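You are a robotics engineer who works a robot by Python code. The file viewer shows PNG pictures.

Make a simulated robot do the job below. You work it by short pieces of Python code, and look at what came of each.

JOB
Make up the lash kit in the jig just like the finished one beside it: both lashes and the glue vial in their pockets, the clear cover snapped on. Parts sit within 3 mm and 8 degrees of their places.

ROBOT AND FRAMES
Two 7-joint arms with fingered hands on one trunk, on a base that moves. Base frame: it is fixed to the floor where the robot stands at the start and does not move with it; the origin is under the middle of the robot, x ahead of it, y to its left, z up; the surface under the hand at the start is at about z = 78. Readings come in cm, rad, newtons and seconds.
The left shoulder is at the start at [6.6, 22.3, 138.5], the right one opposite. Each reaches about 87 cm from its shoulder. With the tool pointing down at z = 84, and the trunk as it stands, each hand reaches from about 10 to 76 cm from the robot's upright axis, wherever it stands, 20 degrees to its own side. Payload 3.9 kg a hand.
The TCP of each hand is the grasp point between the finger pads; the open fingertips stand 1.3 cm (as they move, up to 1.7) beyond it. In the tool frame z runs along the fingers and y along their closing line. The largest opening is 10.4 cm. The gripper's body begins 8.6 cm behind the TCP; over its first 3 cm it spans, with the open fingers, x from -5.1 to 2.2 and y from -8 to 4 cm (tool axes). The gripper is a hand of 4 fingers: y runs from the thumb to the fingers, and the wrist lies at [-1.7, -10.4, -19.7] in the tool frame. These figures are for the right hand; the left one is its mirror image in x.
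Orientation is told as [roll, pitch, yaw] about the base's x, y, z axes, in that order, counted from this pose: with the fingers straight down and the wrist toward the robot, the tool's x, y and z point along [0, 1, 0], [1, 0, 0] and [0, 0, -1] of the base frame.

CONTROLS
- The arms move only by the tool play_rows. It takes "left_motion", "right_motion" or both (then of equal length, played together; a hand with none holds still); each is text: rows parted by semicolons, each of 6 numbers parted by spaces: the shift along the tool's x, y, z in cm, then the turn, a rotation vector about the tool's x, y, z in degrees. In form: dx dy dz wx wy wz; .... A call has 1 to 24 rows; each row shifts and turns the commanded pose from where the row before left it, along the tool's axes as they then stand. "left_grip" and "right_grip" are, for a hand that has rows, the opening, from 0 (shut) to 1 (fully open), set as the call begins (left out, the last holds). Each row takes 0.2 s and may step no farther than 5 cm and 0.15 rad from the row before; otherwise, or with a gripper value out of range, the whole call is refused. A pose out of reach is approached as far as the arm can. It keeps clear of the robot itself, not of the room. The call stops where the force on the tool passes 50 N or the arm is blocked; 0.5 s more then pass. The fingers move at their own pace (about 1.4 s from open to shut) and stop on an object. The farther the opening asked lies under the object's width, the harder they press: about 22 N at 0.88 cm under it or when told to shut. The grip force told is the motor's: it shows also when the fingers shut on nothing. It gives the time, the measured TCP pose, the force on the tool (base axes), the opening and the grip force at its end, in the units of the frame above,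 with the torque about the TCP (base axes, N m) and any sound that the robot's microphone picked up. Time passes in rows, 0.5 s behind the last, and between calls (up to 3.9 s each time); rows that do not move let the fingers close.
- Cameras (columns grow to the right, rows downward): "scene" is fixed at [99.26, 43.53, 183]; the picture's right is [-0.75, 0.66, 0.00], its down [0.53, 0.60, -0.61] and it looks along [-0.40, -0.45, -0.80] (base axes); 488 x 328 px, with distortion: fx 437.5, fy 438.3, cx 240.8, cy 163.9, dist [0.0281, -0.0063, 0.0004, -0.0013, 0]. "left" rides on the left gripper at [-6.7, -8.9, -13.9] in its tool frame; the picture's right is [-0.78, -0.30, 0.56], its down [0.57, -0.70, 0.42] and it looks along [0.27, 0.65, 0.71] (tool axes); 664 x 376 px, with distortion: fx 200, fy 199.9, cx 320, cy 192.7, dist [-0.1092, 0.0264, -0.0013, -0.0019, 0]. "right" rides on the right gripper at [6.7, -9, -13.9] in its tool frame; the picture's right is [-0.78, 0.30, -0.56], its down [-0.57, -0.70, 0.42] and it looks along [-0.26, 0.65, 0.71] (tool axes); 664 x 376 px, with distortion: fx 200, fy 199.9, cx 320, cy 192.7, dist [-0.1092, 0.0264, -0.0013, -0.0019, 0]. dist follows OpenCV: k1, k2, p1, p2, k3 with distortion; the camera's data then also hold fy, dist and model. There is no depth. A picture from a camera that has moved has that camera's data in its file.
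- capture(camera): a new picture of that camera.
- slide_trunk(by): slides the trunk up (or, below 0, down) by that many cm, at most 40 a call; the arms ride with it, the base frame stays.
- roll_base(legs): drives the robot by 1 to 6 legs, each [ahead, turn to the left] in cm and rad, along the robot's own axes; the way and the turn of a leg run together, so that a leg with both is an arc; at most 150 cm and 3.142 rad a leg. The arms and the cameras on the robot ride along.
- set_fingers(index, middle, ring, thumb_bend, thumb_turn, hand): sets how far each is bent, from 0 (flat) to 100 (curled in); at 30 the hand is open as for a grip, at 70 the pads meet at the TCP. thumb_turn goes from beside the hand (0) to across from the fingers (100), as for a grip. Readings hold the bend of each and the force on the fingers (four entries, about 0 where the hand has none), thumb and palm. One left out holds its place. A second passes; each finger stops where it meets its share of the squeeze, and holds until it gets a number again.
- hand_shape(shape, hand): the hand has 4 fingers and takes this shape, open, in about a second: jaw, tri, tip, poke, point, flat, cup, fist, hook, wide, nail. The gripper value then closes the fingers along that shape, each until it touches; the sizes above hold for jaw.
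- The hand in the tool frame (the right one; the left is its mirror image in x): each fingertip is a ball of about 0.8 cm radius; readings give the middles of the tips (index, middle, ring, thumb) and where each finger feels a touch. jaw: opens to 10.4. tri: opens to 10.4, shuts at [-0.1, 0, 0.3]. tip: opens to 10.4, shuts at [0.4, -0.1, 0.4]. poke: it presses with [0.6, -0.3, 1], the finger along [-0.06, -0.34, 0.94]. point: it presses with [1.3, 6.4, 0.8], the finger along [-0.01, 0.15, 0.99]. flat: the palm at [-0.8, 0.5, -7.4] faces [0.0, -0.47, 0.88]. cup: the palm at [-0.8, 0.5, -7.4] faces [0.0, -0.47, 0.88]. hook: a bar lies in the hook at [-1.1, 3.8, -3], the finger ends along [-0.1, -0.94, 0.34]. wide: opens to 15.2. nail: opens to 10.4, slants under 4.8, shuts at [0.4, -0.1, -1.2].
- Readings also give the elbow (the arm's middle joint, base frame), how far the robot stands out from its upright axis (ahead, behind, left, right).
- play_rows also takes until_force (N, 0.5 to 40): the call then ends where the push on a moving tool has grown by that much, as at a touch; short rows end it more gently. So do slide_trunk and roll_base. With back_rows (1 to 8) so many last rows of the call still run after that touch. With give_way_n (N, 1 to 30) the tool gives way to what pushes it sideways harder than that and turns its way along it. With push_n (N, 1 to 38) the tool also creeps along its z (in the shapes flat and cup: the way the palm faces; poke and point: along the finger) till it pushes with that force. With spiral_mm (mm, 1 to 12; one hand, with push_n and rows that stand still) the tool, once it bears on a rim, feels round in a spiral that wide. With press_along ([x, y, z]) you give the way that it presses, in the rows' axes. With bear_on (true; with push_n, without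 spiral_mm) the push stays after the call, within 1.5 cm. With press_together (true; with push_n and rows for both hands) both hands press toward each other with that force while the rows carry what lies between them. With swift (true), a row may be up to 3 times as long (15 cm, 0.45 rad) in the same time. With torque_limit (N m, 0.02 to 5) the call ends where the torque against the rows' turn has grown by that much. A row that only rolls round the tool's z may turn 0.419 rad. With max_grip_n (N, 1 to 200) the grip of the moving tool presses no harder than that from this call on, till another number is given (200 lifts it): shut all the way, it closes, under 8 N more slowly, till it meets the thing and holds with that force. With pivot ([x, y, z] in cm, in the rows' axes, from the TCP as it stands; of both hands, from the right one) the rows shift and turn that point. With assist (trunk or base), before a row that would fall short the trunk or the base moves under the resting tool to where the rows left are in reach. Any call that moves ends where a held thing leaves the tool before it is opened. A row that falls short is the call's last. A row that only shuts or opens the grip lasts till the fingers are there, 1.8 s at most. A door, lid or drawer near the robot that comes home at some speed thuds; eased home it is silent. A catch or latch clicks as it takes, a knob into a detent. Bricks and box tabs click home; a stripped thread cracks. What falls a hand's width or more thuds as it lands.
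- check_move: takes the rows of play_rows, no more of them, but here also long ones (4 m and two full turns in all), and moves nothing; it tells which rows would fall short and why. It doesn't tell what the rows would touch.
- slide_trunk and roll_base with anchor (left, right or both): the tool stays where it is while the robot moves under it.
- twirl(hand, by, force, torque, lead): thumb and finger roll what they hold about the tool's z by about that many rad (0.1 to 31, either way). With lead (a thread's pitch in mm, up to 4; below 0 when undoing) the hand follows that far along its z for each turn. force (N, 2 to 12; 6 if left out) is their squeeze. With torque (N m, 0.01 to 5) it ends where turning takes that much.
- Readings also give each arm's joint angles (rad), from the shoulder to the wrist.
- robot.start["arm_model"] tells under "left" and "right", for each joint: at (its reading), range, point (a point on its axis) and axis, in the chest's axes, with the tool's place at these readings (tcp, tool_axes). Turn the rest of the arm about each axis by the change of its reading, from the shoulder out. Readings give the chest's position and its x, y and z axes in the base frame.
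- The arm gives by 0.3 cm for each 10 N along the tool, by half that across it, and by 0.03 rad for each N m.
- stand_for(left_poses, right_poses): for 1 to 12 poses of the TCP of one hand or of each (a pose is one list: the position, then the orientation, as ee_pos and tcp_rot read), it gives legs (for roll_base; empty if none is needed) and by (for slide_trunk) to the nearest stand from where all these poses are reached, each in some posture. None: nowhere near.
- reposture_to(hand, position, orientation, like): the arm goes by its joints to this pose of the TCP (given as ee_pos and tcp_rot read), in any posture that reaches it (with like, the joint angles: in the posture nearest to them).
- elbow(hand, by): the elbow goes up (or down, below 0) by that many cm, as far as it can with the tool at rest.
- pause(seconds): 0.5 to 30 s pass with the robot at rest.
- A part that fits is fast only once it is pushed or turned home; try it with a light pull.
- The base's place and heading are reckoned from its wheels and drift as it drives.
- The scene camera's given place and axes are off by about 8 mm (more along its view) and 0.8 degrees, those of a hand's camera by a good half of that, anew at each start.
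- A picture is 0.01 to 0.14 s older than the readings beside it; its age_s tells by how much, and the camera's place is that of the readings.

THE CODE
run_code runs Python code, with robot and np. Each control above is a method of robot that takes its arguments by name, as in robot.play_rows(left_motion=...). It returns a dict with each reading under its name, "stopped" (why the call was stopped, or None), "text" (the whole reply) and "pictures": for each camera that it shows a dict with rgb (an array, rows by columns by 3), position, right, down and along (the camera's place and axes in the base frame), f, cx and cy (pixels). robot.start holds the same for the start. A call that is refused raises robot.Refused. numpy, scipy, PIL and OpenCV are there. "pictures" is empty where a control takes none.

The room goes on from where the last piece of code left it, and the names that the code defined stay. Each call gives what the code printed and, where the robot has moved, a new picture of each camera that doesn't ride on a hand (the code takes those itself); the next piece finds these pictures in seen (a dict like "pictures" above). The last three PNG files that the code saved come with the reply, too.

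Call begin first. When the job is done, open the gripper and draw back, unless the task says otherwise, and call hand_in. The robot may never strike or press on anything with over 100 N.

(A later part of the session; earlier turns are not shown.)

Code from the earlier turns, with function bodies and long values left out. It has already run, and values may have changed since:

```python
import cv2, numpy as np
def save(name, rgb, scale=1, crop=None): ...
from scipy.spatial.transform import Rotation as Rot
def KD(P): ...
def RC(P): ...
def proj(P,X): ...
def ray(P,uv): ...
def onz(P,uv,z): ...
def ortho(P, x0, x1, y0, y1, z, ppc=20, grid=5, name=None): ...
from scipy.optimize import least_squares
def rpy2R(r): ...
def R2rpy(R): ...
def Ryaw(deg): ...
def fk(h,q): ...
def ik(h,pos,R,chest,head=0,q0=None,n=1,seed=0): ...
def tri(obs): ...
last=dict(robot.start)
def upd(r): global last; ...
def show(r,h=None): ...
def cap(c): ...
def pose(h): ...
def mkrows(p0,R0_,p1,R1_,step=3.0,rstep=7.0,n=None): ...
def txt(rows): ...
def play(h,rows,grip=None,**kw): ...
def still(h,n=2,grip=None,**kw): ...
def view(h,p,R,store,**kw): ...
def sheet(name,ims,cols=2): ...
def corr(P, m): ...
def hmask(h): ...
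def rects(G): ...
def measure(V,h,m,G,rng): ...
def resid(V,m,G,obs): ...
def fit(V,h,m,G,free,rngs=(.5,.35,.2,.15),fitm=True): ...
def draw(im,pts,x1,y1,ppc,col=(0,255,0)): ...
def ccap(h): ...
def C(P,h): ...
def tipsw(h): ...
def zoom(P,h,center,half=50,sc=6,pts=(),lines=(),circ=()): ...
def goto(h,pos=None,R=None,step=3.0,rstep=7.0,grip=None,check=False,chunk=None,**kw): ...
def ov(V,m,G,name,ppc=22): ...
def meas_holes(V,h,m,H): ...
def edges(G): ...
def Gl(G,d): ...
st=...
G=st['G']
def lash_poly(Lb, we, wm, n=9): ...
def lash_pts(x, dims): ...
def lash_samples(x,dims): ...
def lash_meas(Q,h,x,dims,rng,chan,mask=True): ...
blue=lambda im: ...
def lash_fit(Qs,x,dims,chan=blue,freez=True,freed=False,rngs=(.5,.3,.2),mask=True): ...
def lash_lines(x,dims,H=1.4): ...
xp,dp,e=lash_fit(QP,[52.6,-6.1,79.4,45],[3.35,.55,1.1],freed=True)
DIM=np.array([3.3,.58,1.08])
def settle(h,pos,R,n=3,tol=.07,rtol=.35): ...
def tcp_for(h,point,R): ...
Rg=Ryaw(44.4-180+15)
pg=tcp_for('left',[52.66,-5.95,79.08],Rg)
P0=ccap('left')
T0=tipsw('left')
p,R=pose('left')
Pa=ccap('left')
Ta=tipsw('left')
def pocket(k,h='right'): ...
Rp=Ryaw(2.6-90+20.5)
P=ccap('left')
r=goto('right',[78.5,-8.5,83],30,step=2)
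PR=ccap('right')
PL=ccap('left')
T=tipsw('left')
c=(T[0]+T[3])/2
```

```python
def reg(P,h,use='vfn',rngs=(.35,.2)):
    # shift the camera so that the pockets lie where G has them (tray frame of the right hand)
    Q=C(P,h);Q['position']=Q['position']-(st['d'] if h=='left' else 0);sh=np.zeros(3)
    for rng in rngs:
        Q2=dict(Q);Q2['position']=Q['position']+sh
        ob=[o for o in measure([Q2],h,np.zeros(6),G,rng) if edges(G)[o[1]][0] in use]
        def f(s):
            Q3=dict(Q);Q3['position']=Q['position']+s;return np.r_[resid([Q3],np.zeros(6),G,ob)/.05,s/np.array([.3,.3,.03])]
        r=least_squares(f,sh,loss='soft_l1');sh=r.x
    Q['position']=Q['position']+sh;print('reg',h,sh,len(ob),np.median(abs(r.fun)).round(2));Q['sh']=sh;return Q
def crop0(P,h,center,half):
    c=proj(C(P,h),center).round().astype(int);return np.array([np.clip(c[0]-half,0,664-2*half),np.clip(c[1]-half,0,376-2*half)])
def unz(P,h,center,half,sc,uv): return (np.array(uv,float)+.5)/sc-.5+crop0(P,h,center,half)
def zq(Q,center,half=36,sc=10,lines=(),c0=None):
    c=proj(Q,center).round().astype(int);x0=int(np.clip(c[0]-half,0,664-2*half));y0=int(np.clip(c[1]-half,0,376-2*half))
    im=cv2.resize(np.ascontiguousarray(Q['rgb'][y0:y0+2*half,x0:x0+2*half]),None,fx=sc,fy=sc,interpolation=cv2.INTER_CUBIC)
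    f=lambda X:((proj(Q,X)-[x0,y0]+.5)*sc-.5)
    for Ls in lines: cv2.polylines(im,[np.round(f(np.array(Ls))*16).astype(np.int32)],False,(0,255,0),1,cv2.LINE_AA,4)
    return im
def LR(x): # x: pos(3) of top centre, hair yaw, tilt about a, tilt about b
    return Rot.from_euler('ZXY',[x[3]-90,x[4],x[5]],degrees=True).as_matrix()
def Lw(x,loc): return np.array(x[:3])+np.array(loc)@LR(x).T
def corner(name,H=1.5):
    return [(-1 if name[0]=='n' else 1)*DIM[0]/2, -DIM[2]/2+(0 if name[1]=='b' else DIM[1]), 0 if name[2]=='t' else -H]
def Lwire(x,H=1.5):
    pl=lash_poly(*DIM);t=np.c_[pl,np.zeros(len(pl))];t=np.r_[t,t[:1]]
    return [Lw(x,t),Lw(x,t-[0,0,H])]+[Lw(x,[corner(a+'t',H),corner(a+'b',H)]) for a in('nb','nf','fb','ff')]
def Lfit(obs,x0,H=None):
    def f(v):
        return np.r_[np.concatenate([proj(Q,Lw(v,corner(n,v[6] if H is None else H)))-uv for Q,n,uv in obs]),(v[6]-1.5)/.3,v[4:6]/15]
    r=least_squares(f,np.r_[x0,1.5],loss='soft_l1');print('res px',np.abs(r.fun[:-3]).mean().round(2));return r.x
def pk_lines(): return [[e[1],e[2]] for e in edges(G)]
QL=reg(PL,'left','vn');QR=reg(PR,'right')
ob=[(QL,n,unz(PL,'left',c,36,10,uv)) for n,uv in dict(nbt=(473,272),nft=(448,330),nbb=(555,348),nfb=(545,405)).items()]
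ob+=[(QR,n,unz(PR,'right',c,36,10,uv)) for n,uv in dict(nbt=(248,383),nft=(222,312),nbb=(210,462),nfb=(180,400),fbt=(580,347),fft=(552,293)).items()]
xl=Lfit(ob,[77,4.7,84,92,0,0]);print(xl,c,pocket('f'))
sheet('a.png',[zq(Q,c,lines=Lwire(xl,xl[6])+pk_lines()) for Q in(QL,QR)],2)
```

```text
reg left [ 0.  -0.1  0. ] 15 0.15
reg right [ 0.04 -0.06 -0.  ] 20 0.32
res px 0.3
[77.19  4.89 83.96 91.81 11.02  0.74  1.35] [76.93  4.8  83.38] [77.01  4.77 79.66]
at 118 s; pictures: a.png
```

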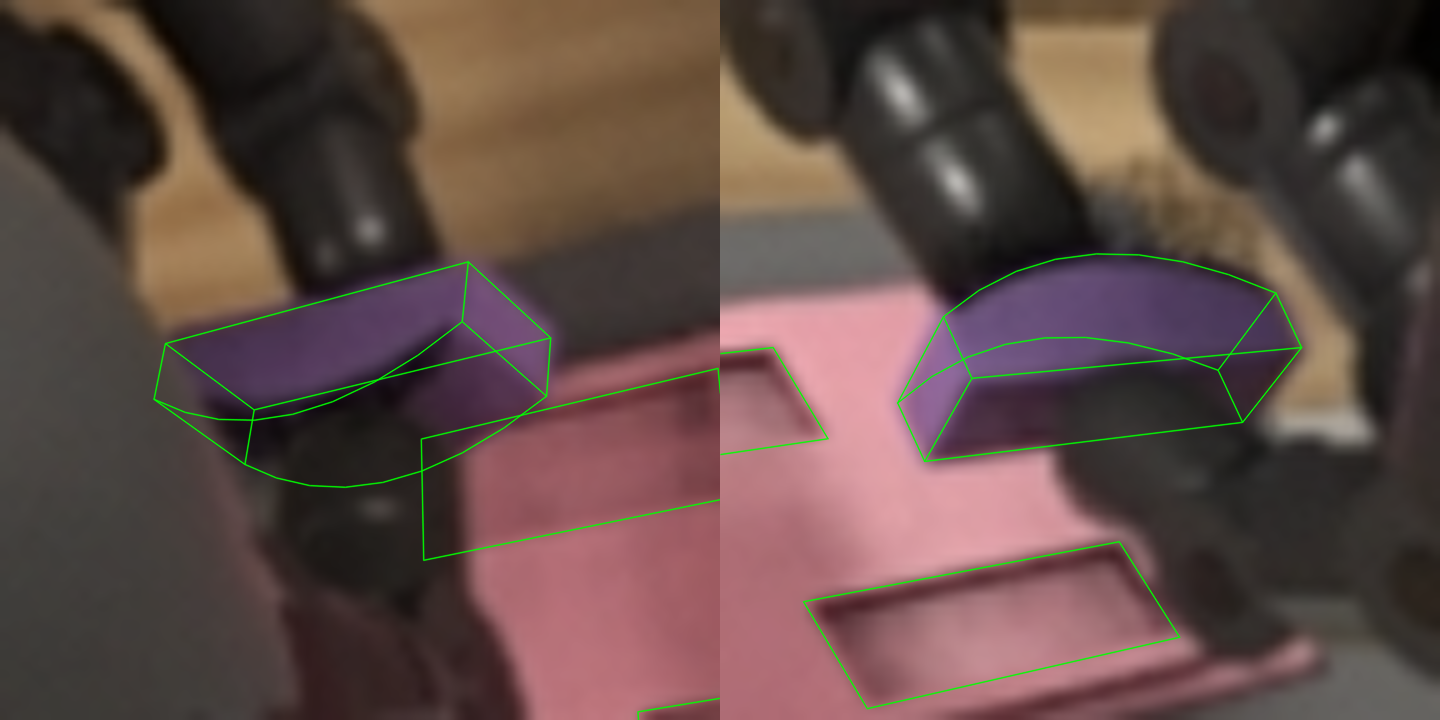

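```python
def retarget(h,Rcur,pt_cur,Rdes,pt_des):
    p,R=pose(h);dR=Rdes@Rcur.T;return np.array(pt_des)+dR@(p-np.array(pt_cur)),dR@R
H=1.38
bot=Lw(xl,[0,0,-H]);xd=np.array([0,0,0,92.7,6,0])
p1,R1=retarget('left',LR(xl),bot,LR(xd),pocket('f')+[0,0,.35]);print(p1,np.degrees(R2rpy(R1)))
p_,R_=pose('left');rel=(R_.T@(xl[:3]-p_),R_.T@LR(xl))
goto('left',p1+[0,0,1],R1,step=1,rstep=3);print(settle('left',p1,R1,n=4));show(last,'left')
def predict(h,rel):
    p,R=pose(h);e=Rot.from_matrix(R@rel[1]).as_euler('ZXY',degrees=True);return np.r_[p+R@rel[0],e[0]+90,e[1],e[2]]
PR=ccap('right');PL=ccap('left');QL=reg(PL,'left','vn');QR=reg(PR,'right','vn')
xq=predict('left',rel);print(xq,Lw(xq,[0,0,-H]));c=xq[:3]-[0,0,.7]
sheet('a.png',[zq(Q,c,half=30,sc=12,lines=Lwire(xq,H)+pk_lines()) for Q in(QL,QR)]+[zq(Q,c,half=30,sc=12) for Q in(QL,QR)],2)
```

```text
[77.34  4.26 79.59] [ -1.1   -4.48 -65.88]
[ 0.06 -0.08 -0.15]
left pos [77.4, 4.18, 79.44] rot [ -1.03  -4.64 -65.89] F [0.1, 0.5, 0.2] w 0.68 gf 5.7 elbow [45.95, 30.45, 112.23]
stopped None base [13.4, 10.67, -0.001] chest [13.55, 10.77, 128.49] t 121.7
reg left [-0.09 -0.13  0.01] 13 0.42
reg right [-0.01  0.04 -0.  ] 13 0.2
[77.07  4.55 81.23 92.7   5.87 -0.12] [77.07  4.69 79.86]
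at 122 s; pictures: scene, a.png
```

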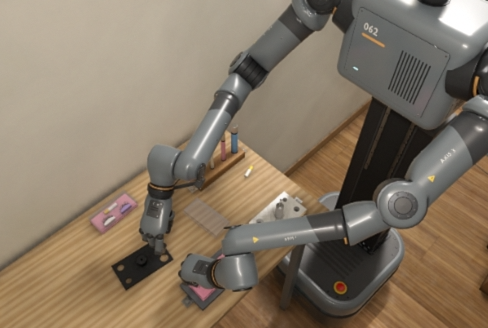

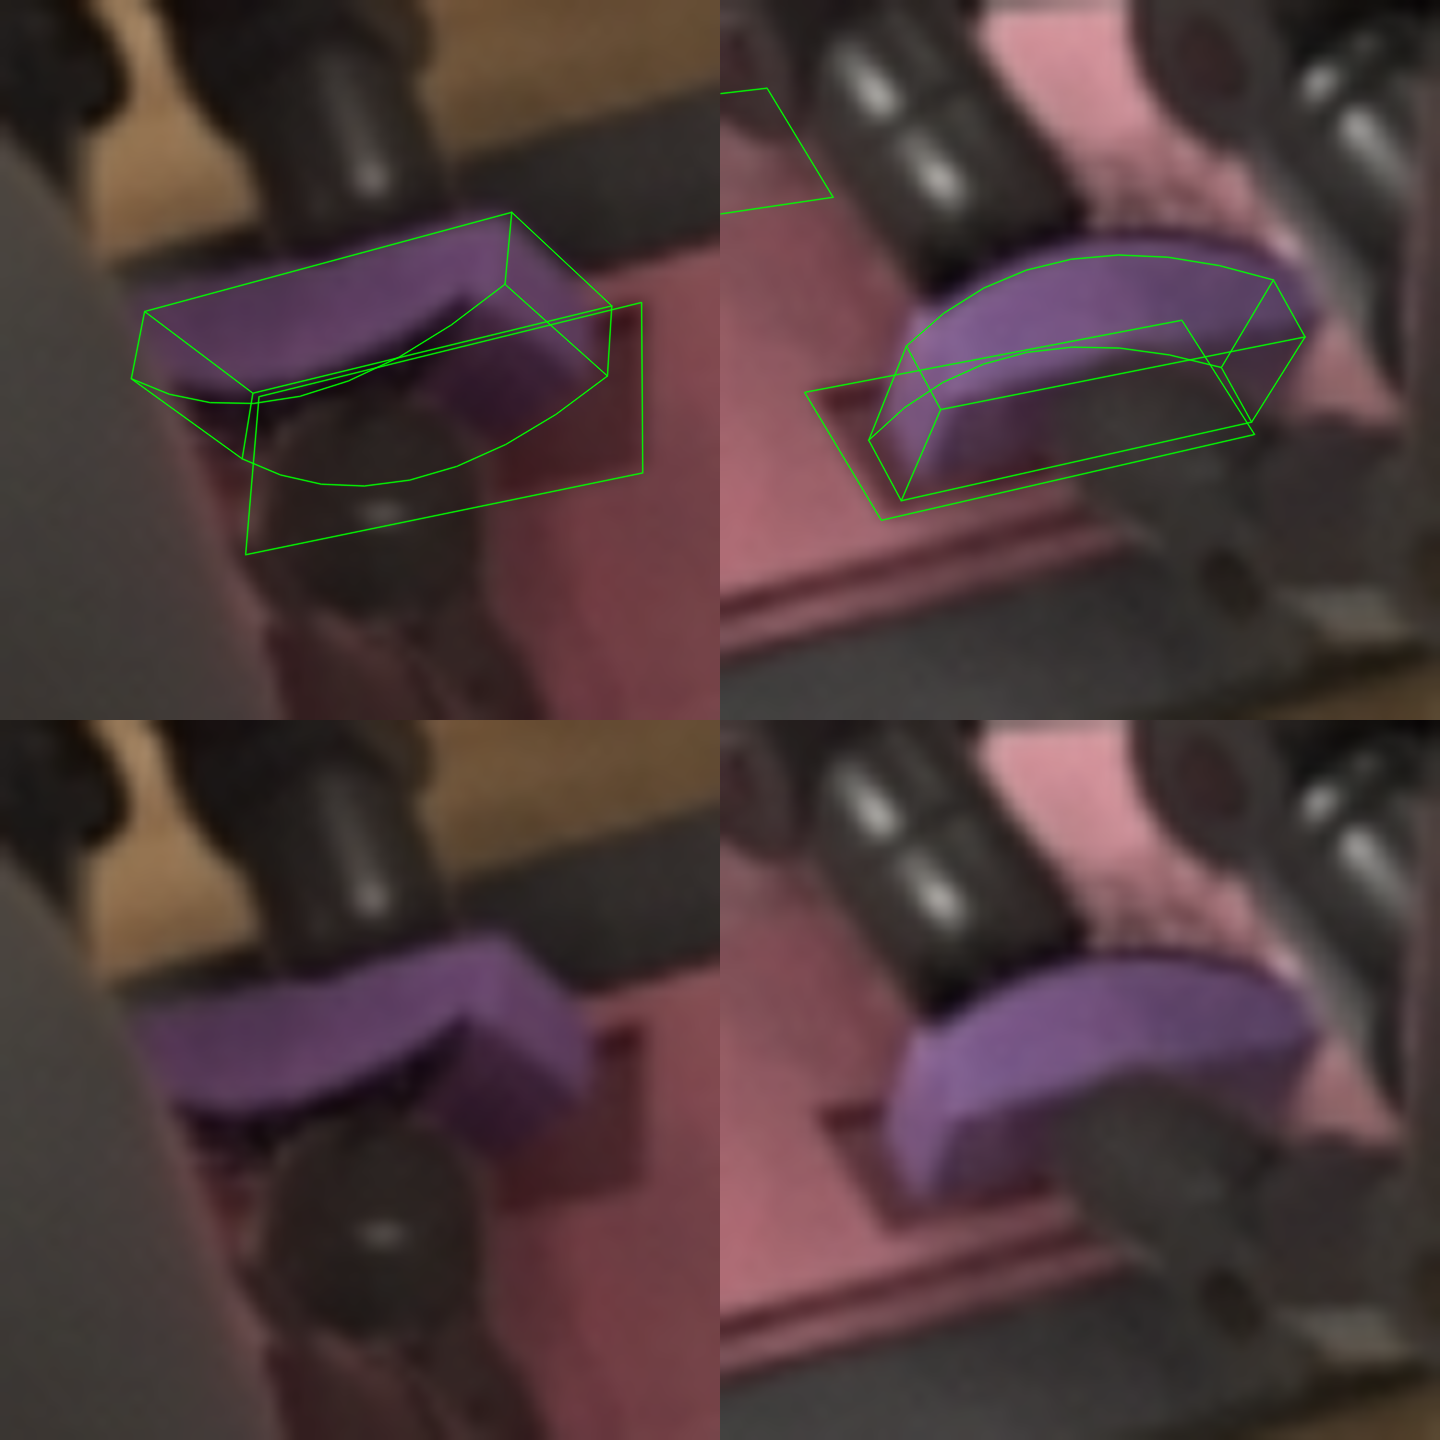

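```python
def uq(Q,center,half,sc,uv):
    c=proj(Q,center).round().astype(int);o=np.array([np.clip(c[0]-half,0,664-2*half),np.clip(c[1]-half,0,376-2*half)])
    return (np.array(uv,float)+.5)/sc-.5+o
ob=[(QL,n,uq(QL,c,30,12,uv)) for n,uv in dict(nbt=(500,213),nft=(470,278),nbb=(592,308),nfb=(590,375)).items()]
ob+=[(QR,n,uq(QR,c,30,12,uv)) for n,uv in dict(nbt=(228,390),nft=(195,315),nbb=(197,480),nfb=(162,415),fbt=(602,310),fft=(572,265)).items()]
xl=Lfit(ob,xq);print(xl,Lw(xl,[0,0,-xl[6]]),pocket('f'))
sheet('a.png',[zq(Q,c,half=30,sc=12,lines=Lwire(xl,xl[6])+pk_lines()) for Q in(QL,QR)],2)
```

```text
res px 0.33
[77.13  4.56 81.49 91.11  5.76 -1.66  1.44] [77.17  4.7  80.06] [77.01  4.77 79.66]
at 122 s; pictures: a.png
```

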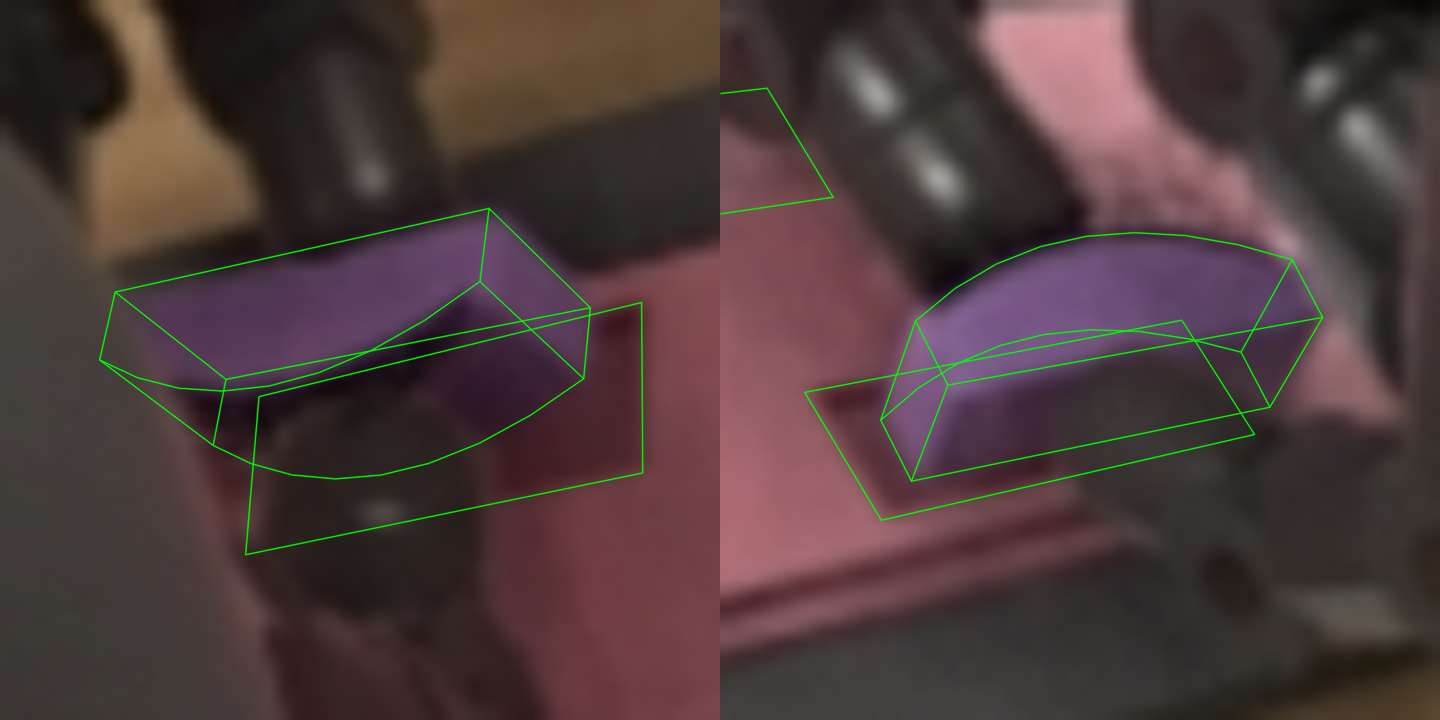

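```python
def nudge(h,d,yaw=0,about=None,step=1.0,n=None,**kw):
    p,R=pose(h);dR=Rot.from_euler('z',yaw,degrees=True).as_matrix()
    a=p if about is None else np.array(about)
    r=play(h,mkrows(p,R,a+dR@(p-a)+np.array(d),dR@R,step,3,n),**kw)
    if r['stopped']: print('STOPPED',r['stopped'])
    return r
nudge('left',[-.16,.05,0],1.2,about=xl[:3])
r=nudge('left',[0,0,-.9],step=.08,until_force=1.5);show(r,'left');print(r['left_finger forces'],r['left_touch'])
PR=ccap('right');PL=ccap('left');QL=reg(PL,'left','vn');QR=reg(PR,'right','vn')
xs=np.r_[pocket('f')+[0,0,1.0],92.8,0,0];c=xs[:3]-[0,0,.5]
sheet('a.png',[zq(Q,c,half=30,sc=12,lines=Lwire(xs,H)+pk_lines()) for Q in(QL,QR)]+[zq(Q,c,half=30,sc=12) for Q in(QL,QR)],2)
```

```text
STOPPED stopped in row 8 (left hand): the force on the tool changed by as much as was asked; the commanded pose now lies on the row's line, as far along as the tool got
left pos [77.41, 4.25, 79.1] rot [ -0.97  -4.58 -64.74] F [-0.2, 0.2, 0.5] w 0.69 gf 4.9 elbow [45.63, 31.01, 112.27]
stopped stopped in row 8 (left hand): the force on the tool changed by as much as was asked; the commanded pose now lies on the row's line, as far along as the tool got base [13.4, 10.67, -0.001] chest [13.53, 10.79, 128.49] t 124.3
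[4.4, 0.0, 0.0, 0.0, 5.6, 0.0] [[-0.52, 0.35, -1.2], None, None, [-0.32, -1.02, -1.09]]
reg left [-0.04 -0.    0.01] 11 0.15
reg right [-0.  0. -0.] 15 0.27
at 124 s; pictures: scene, a.png
```

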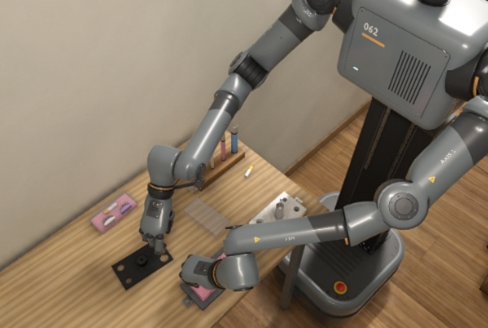

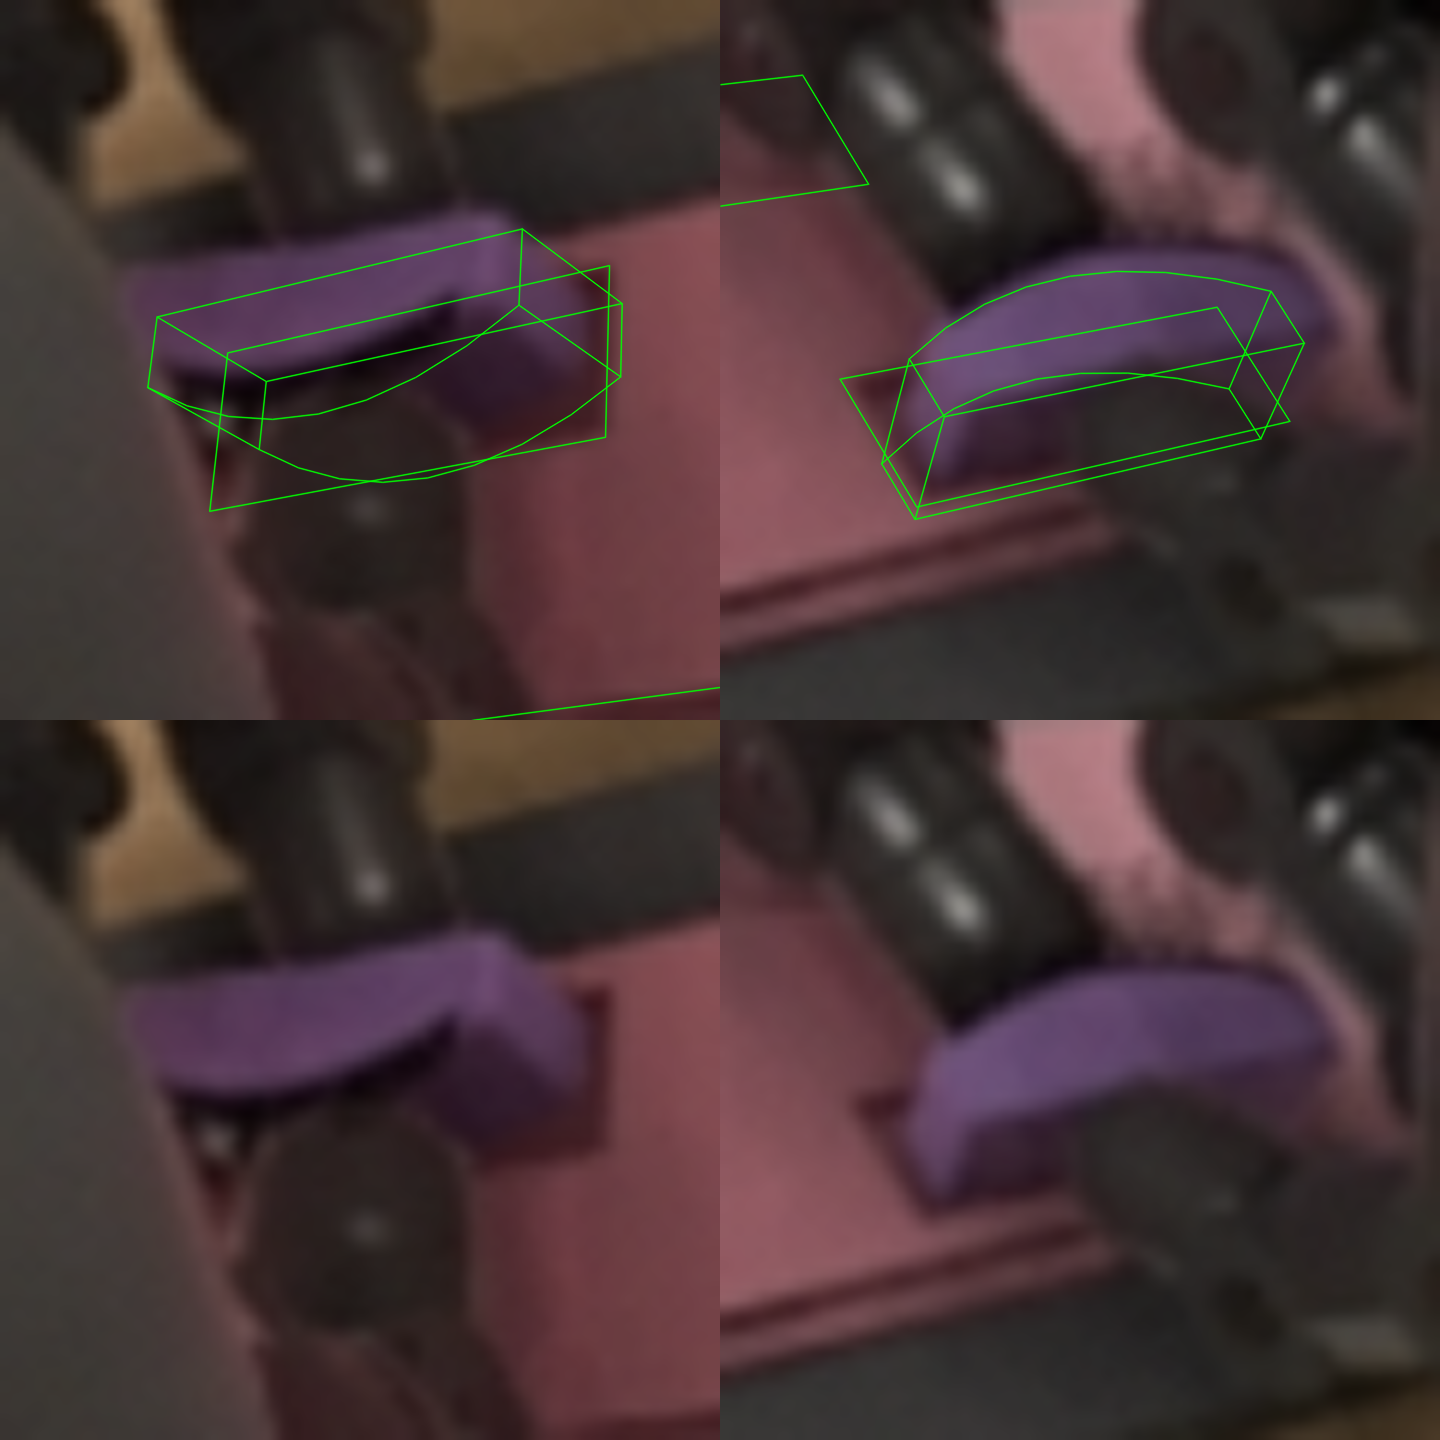

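```python
ob=[(QL,n,uq(QL,c,30,12,uv)) for n,uv in dict(nbt=(503,210),nft=(468,272),nbb=(583,305),nfb=(575,370)).items()]
ob+=[(QR,n,uq(QR,c,30,12,uv)) for n,uv in dict(nbt=(248,392),nft=(215,325),nbb=(217,485),nfb=(183,420),fbt=(622,330),fft=(595,280)).items()]
xl=Lfit(ob,xq,H=1.4);print(xl,Lw(xl,[0,0,-1.4]),pocket('f'))
def intray(X):
    c,s=np.cos(np.radians(G['tt'])),np.sin(np.radians(G['tt']));d=np.array(X)-[G['tx'],G['ty'],G['tz']];return np.stack([d[...,0]*c+d[...,1]*s,-d[...,0]*s+d[...,1]*c,d[...,2]],-1)
print(intray(Lw(xl,[corner(n,1.4) for n in('nbb','nfb','fbb','ffb')]+[[0,.54,-1.4]])),[round(G['f'+k],2) for k in('a0','a1','b0','b1')])
print(tipsw('left'))
sheet('a.png',[zq(Q,c,half=30,sc=12,lines=Lwire(xl,1.4)+pk_lines()) for Q in(QL,QR)],2)
```

```text
res px 0.3
[77.12  4.6  81.11 89.05  6.15 -2.04  1.5 ] [77.18  4.75 79.72] [77.01  4.77 79.66]
[[ 1.22 -2.06 -0.06]
 [ 1.26 -1.49  0.  ]
 [ 4.51 -2.29  0.06]
 [ 4.55 -1.72  0.12]
 [ 2.93 -1.11  0.12]] [np.float64(0.97), np.float64(4.49), np.float64(-2.28), np.float64(-0.96)]
[[77.01  3.27 80.39]
 [78.23  5.43 84.55]
 [79.85  6.53 85.3 ]
 [76.82  5.74 80.36]]
at 124 s; pictures: a.png
```

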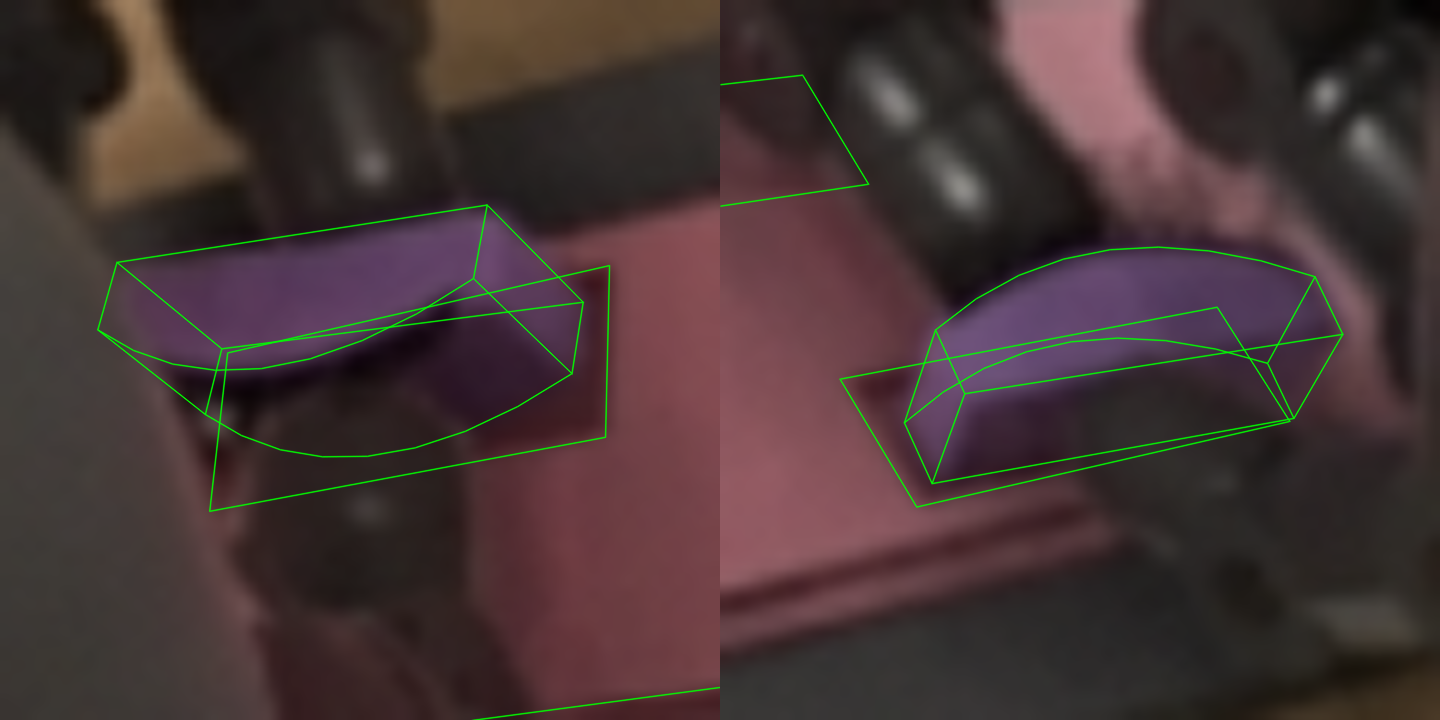

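```python
nudge('left',[0,0,.3])
r=nudge('left',[-.22,.04,0],3.5,about=xl[:3],n=3);show(r,'left')
r=nudge('left',[0,0,-.8],step=.08,until_force=1.5);show(r,'left');print(r['left_finger forces'],r['left_touch'])
PR=ccap('right');PL=ccap('left');QL=reg(PL,'left','vn');QR=reg(PR,'right','vn')
sheet('a.png',[zq(Q,c,half=30,sc=12,lines=Lwire(xs,H)+pk_lines()) for Q in(QL,QR)]+[zq(Q,c,half=30,sc=12) for Q in(QL,QR)],2)
```

```text
left pos [77.26, 4.27, 79.55] rot [ -1.15  -4.53 -61.31] F [-0.4, 0.1, -0.1] w 0.69 gf 5.0 elbow [45.32, 32.47, 111.65]
stopped None base [13.4, 10.67, -0.001] chest [13.54, 10.78, 128.49] t 125.9
STOPPED stopped in row 8 (left hand): the force on the tool changed by as much as was asked; the commanded pose now lies on the row's line, as far along as the tool got
left pos [77.04, 4.24, 79.19] rot [ -1.15  -4.53 -61.31] F [0.1, -0.5, 0.3] w 0.71 gf 4.6 elbow [44.81, 32.61, 111.57]
stopped stopped in row 8 (left hand): the force on the tool changed by as much as was asked; the commanded pose now lies on the row's line, as far along as the tool got base [13.4, 10.67, -0.001] chest [13.51, 10.8, 128.49] t 128.0
[4.4, 0.1, 0.0, 0.1, 5.2, 0.0] [[-0.55, 0.28, -1.17], None, None, [-0.24, -0.97, -1.19]]
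reg left [-0.04 -0.03  0.01] 11 0.2
reg right [0.04 0.01 0.  ] 14 0.15
at 128 s; pictures: scene, a.png
```

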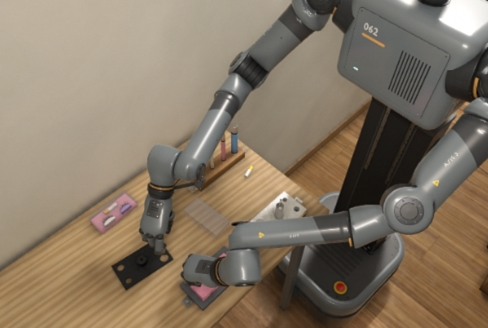

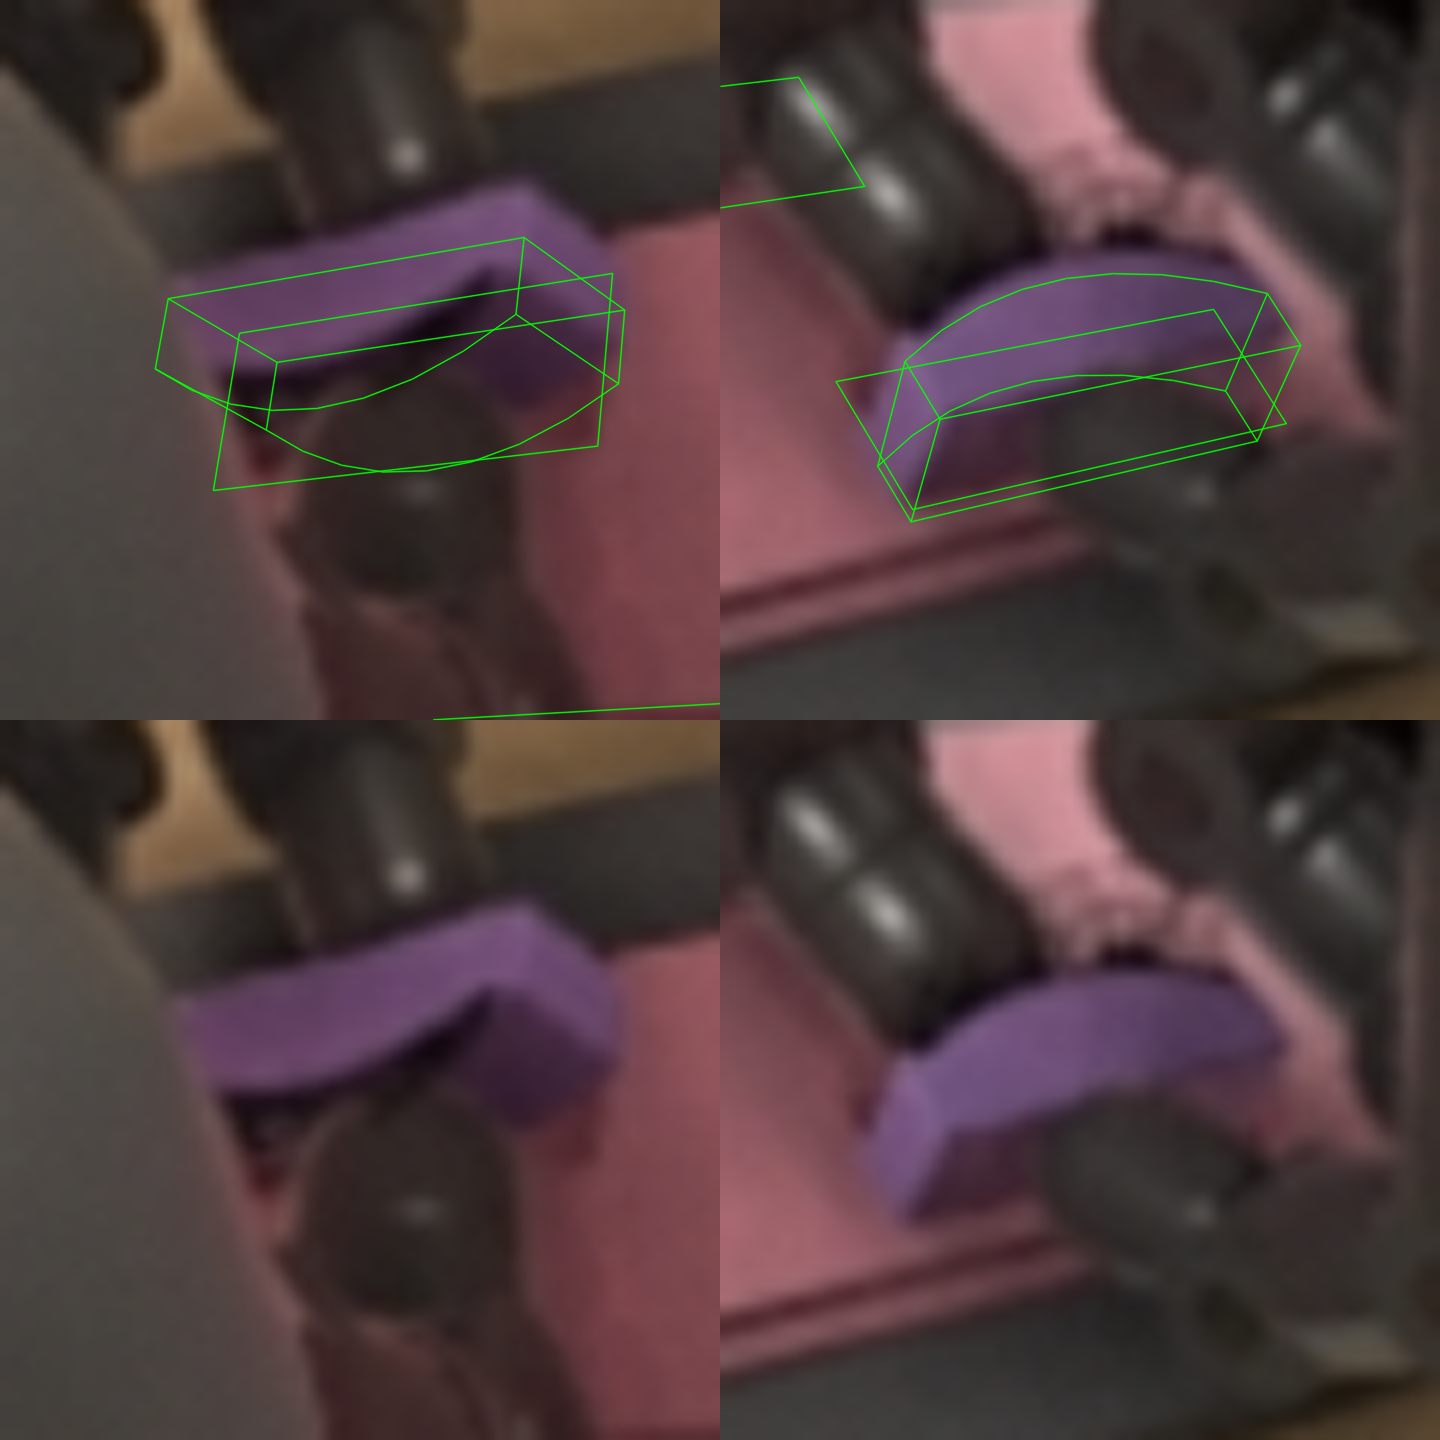

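```python
ob=[(QL,n,uq(QL,c,30,12,uv)) for n,uv in dict(nbt=(527,178),nft=(500,245),nbb=(622,268),nfb=(620,335)).items()]
ob+=[(QR,n,uq(QR,c,30,12,uv)) for n,uv in dict(nbt=(226,408),nft=(185,335),nbb=(188,500),nfb=(145,430),fbt=(568,322),fft=(540,272)).items()]
xl=Lfit(ob,xq,H=1.4);print(xl,Lw(xl,[0,0,-1.4]),pocket('f'))
print(intray(Lw(xl,[corner(n,1.4) for n in('nbb','nfb','fbb','ffb')]+[[0,.54,-1.4]])),[round(float(G['f'+k]),2) for k in('a0','a1','b0','b1')])
print(tipsw('left'))
sheet('a.png',[zq(Q,c,half=30,sc=12,lines=Lwire(xl,1.4)+pk_lines()) for Q in(QL,QR)],2)
```

```text
res px 0.4
[76.79  4.63 81.15 96.07  5.53  2.39  1.5 ] [76.72  4.76 79.76] [77.01  4.77 79.66]
[[ 0.83 -2.25  0.11]
 [ 0.8  -1.67  0.17]
 [ 4.12 -2.05 -0.02]
 [ 4.09 -1.48  0.03]
 [ 2.41 -1.08  0.15]] [0.97, 4.49, -2.28, -0.96]
[[76.71  3.24 80.48]
 [77.8   5.47 84.64]
 [79.36  6.66 85.38]
 [76.13  5.77 80.52]]
at 128 s; pictures: a.png
```

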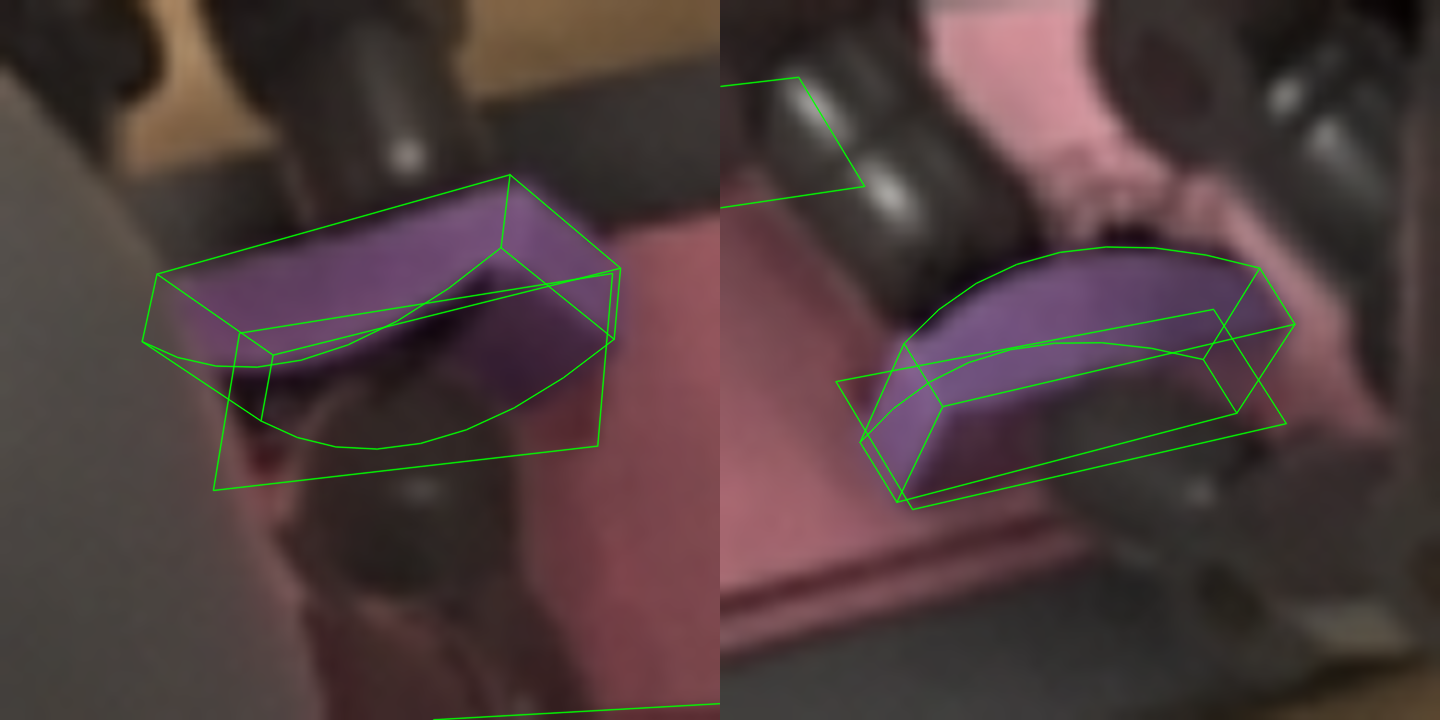

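```python
pref=pose('left')[0]+[.24,.03,0]
r=nudge('left',[.2,.03,0.03],-2.5,about=xl[:3],n=3);show(r,'left');print(pref)
PR=ccap('right');PL=ccap('left');QL=reg(PL,'left','vn');QR=reg(PR,'right','vn')
sheet('a.png',[zq(Q,c,half=30,sc=12,lines=Lwire(xs,H)+pk_lines()) for Q in(QL,QR)]+[zq(Q,c,half=30,sc=12) for Q in(QL,QR)],2)
```

```text
left pos [77.33, 4.4, 79.19] rot [ -1.2   -4.47 -63.83] F [-0.1, -0.7, 2.0] w 0.71 gf 5.3 elbow [45.41, 31.4, 111.65]
stopped None base [13.4, 10.67, -0.001] chest [13.52, 10.79, 128.49] t 128.8
[77.28  4.27 79.19]
reg left [-0.11 -0.07  0.01] 11 0.27
reg right [-0.02 -0.04 -0.  ] 15 0.29
at 129 s; pictures: scene, a.png
```

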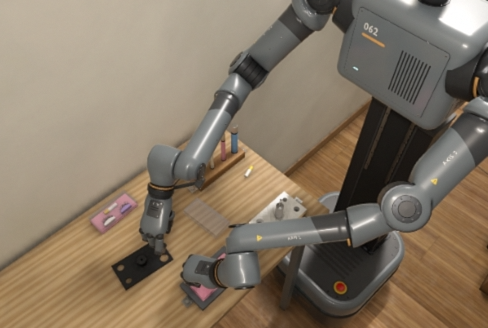

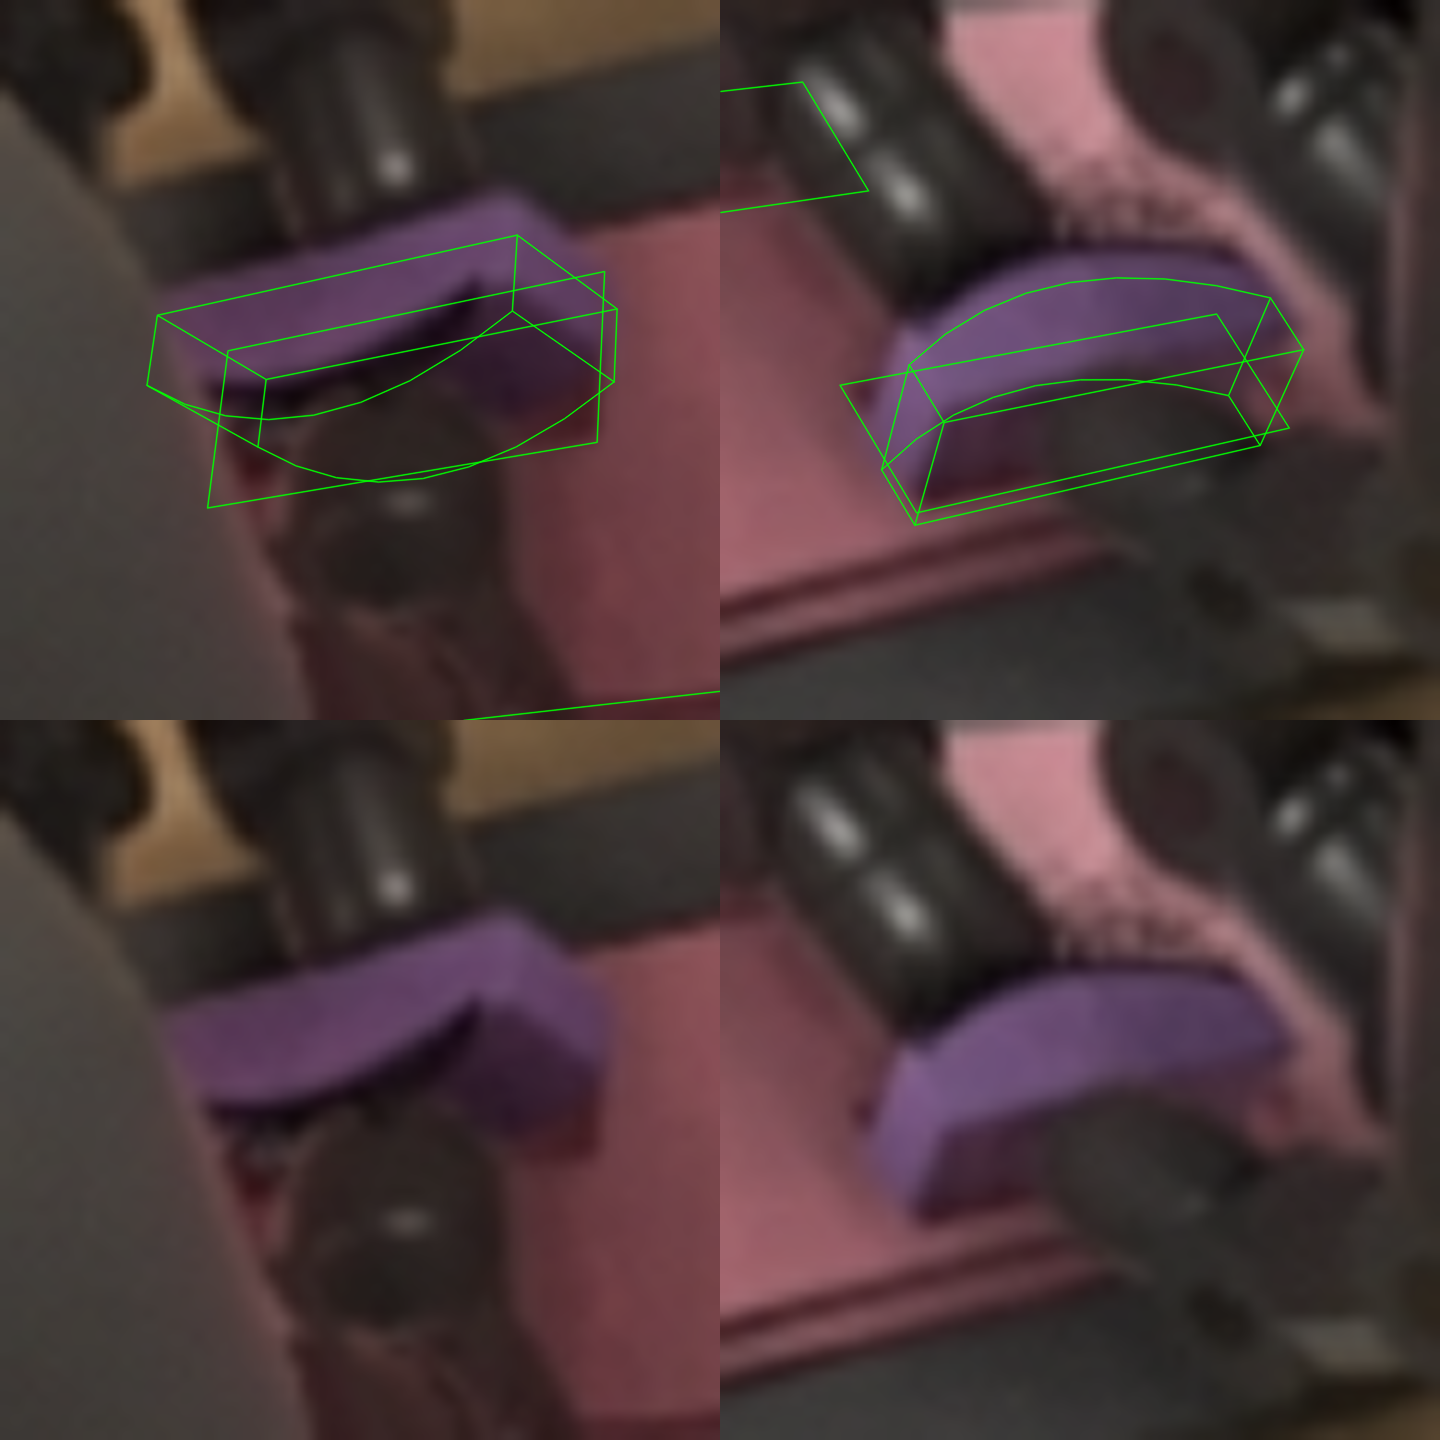

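```python
r=nudge('left',[.1,0,0.15],-.5,about=xl[:3],n=2);show(r,'left');print(r['left_finger forces'],r['left_touch'])
PR=ccap('right');PL=ccap('left');QL=reg(PL,'left','vn');QR=reg(PR,'right','vn')
xs2=np.r_[pocket('f')+[0,-.13,1.48],92.8,5.5,0]
sheet('a.png',[zq(Q,c,half=30,sc=12,lines=Lwire(xs2,1.4)+pk_lines()) for Q in(QL,QR)]+[zq(Q,c,half=30,sc=12) for Q in(QL,QR)],2)
```

```text
left pos [77.42, 4.42, 79.31] rot [ -1.2   -4.58 -64.29] F [-0.4, -0.5, -0.9] w 0.7 gf 4.9 elbow [45.47, 31.19, 111.58]
stopped None base [13.4, 10.67, -0.001] chest [13.53, 10.79, 128.49] t 129.6
[4.2, 0.1, 0.1, 0.0, 4.6, 0.0] [[-0.57, 0.33, -1.29], None, None, [-0.32, -0.94, -1.3]]
reg left [-0.08 -0.13  0.01] 11 0.2
reg right [-0.03 -0.05 -0.  ] 15 0.27
at 130 s; pictures: scene, a.png
```

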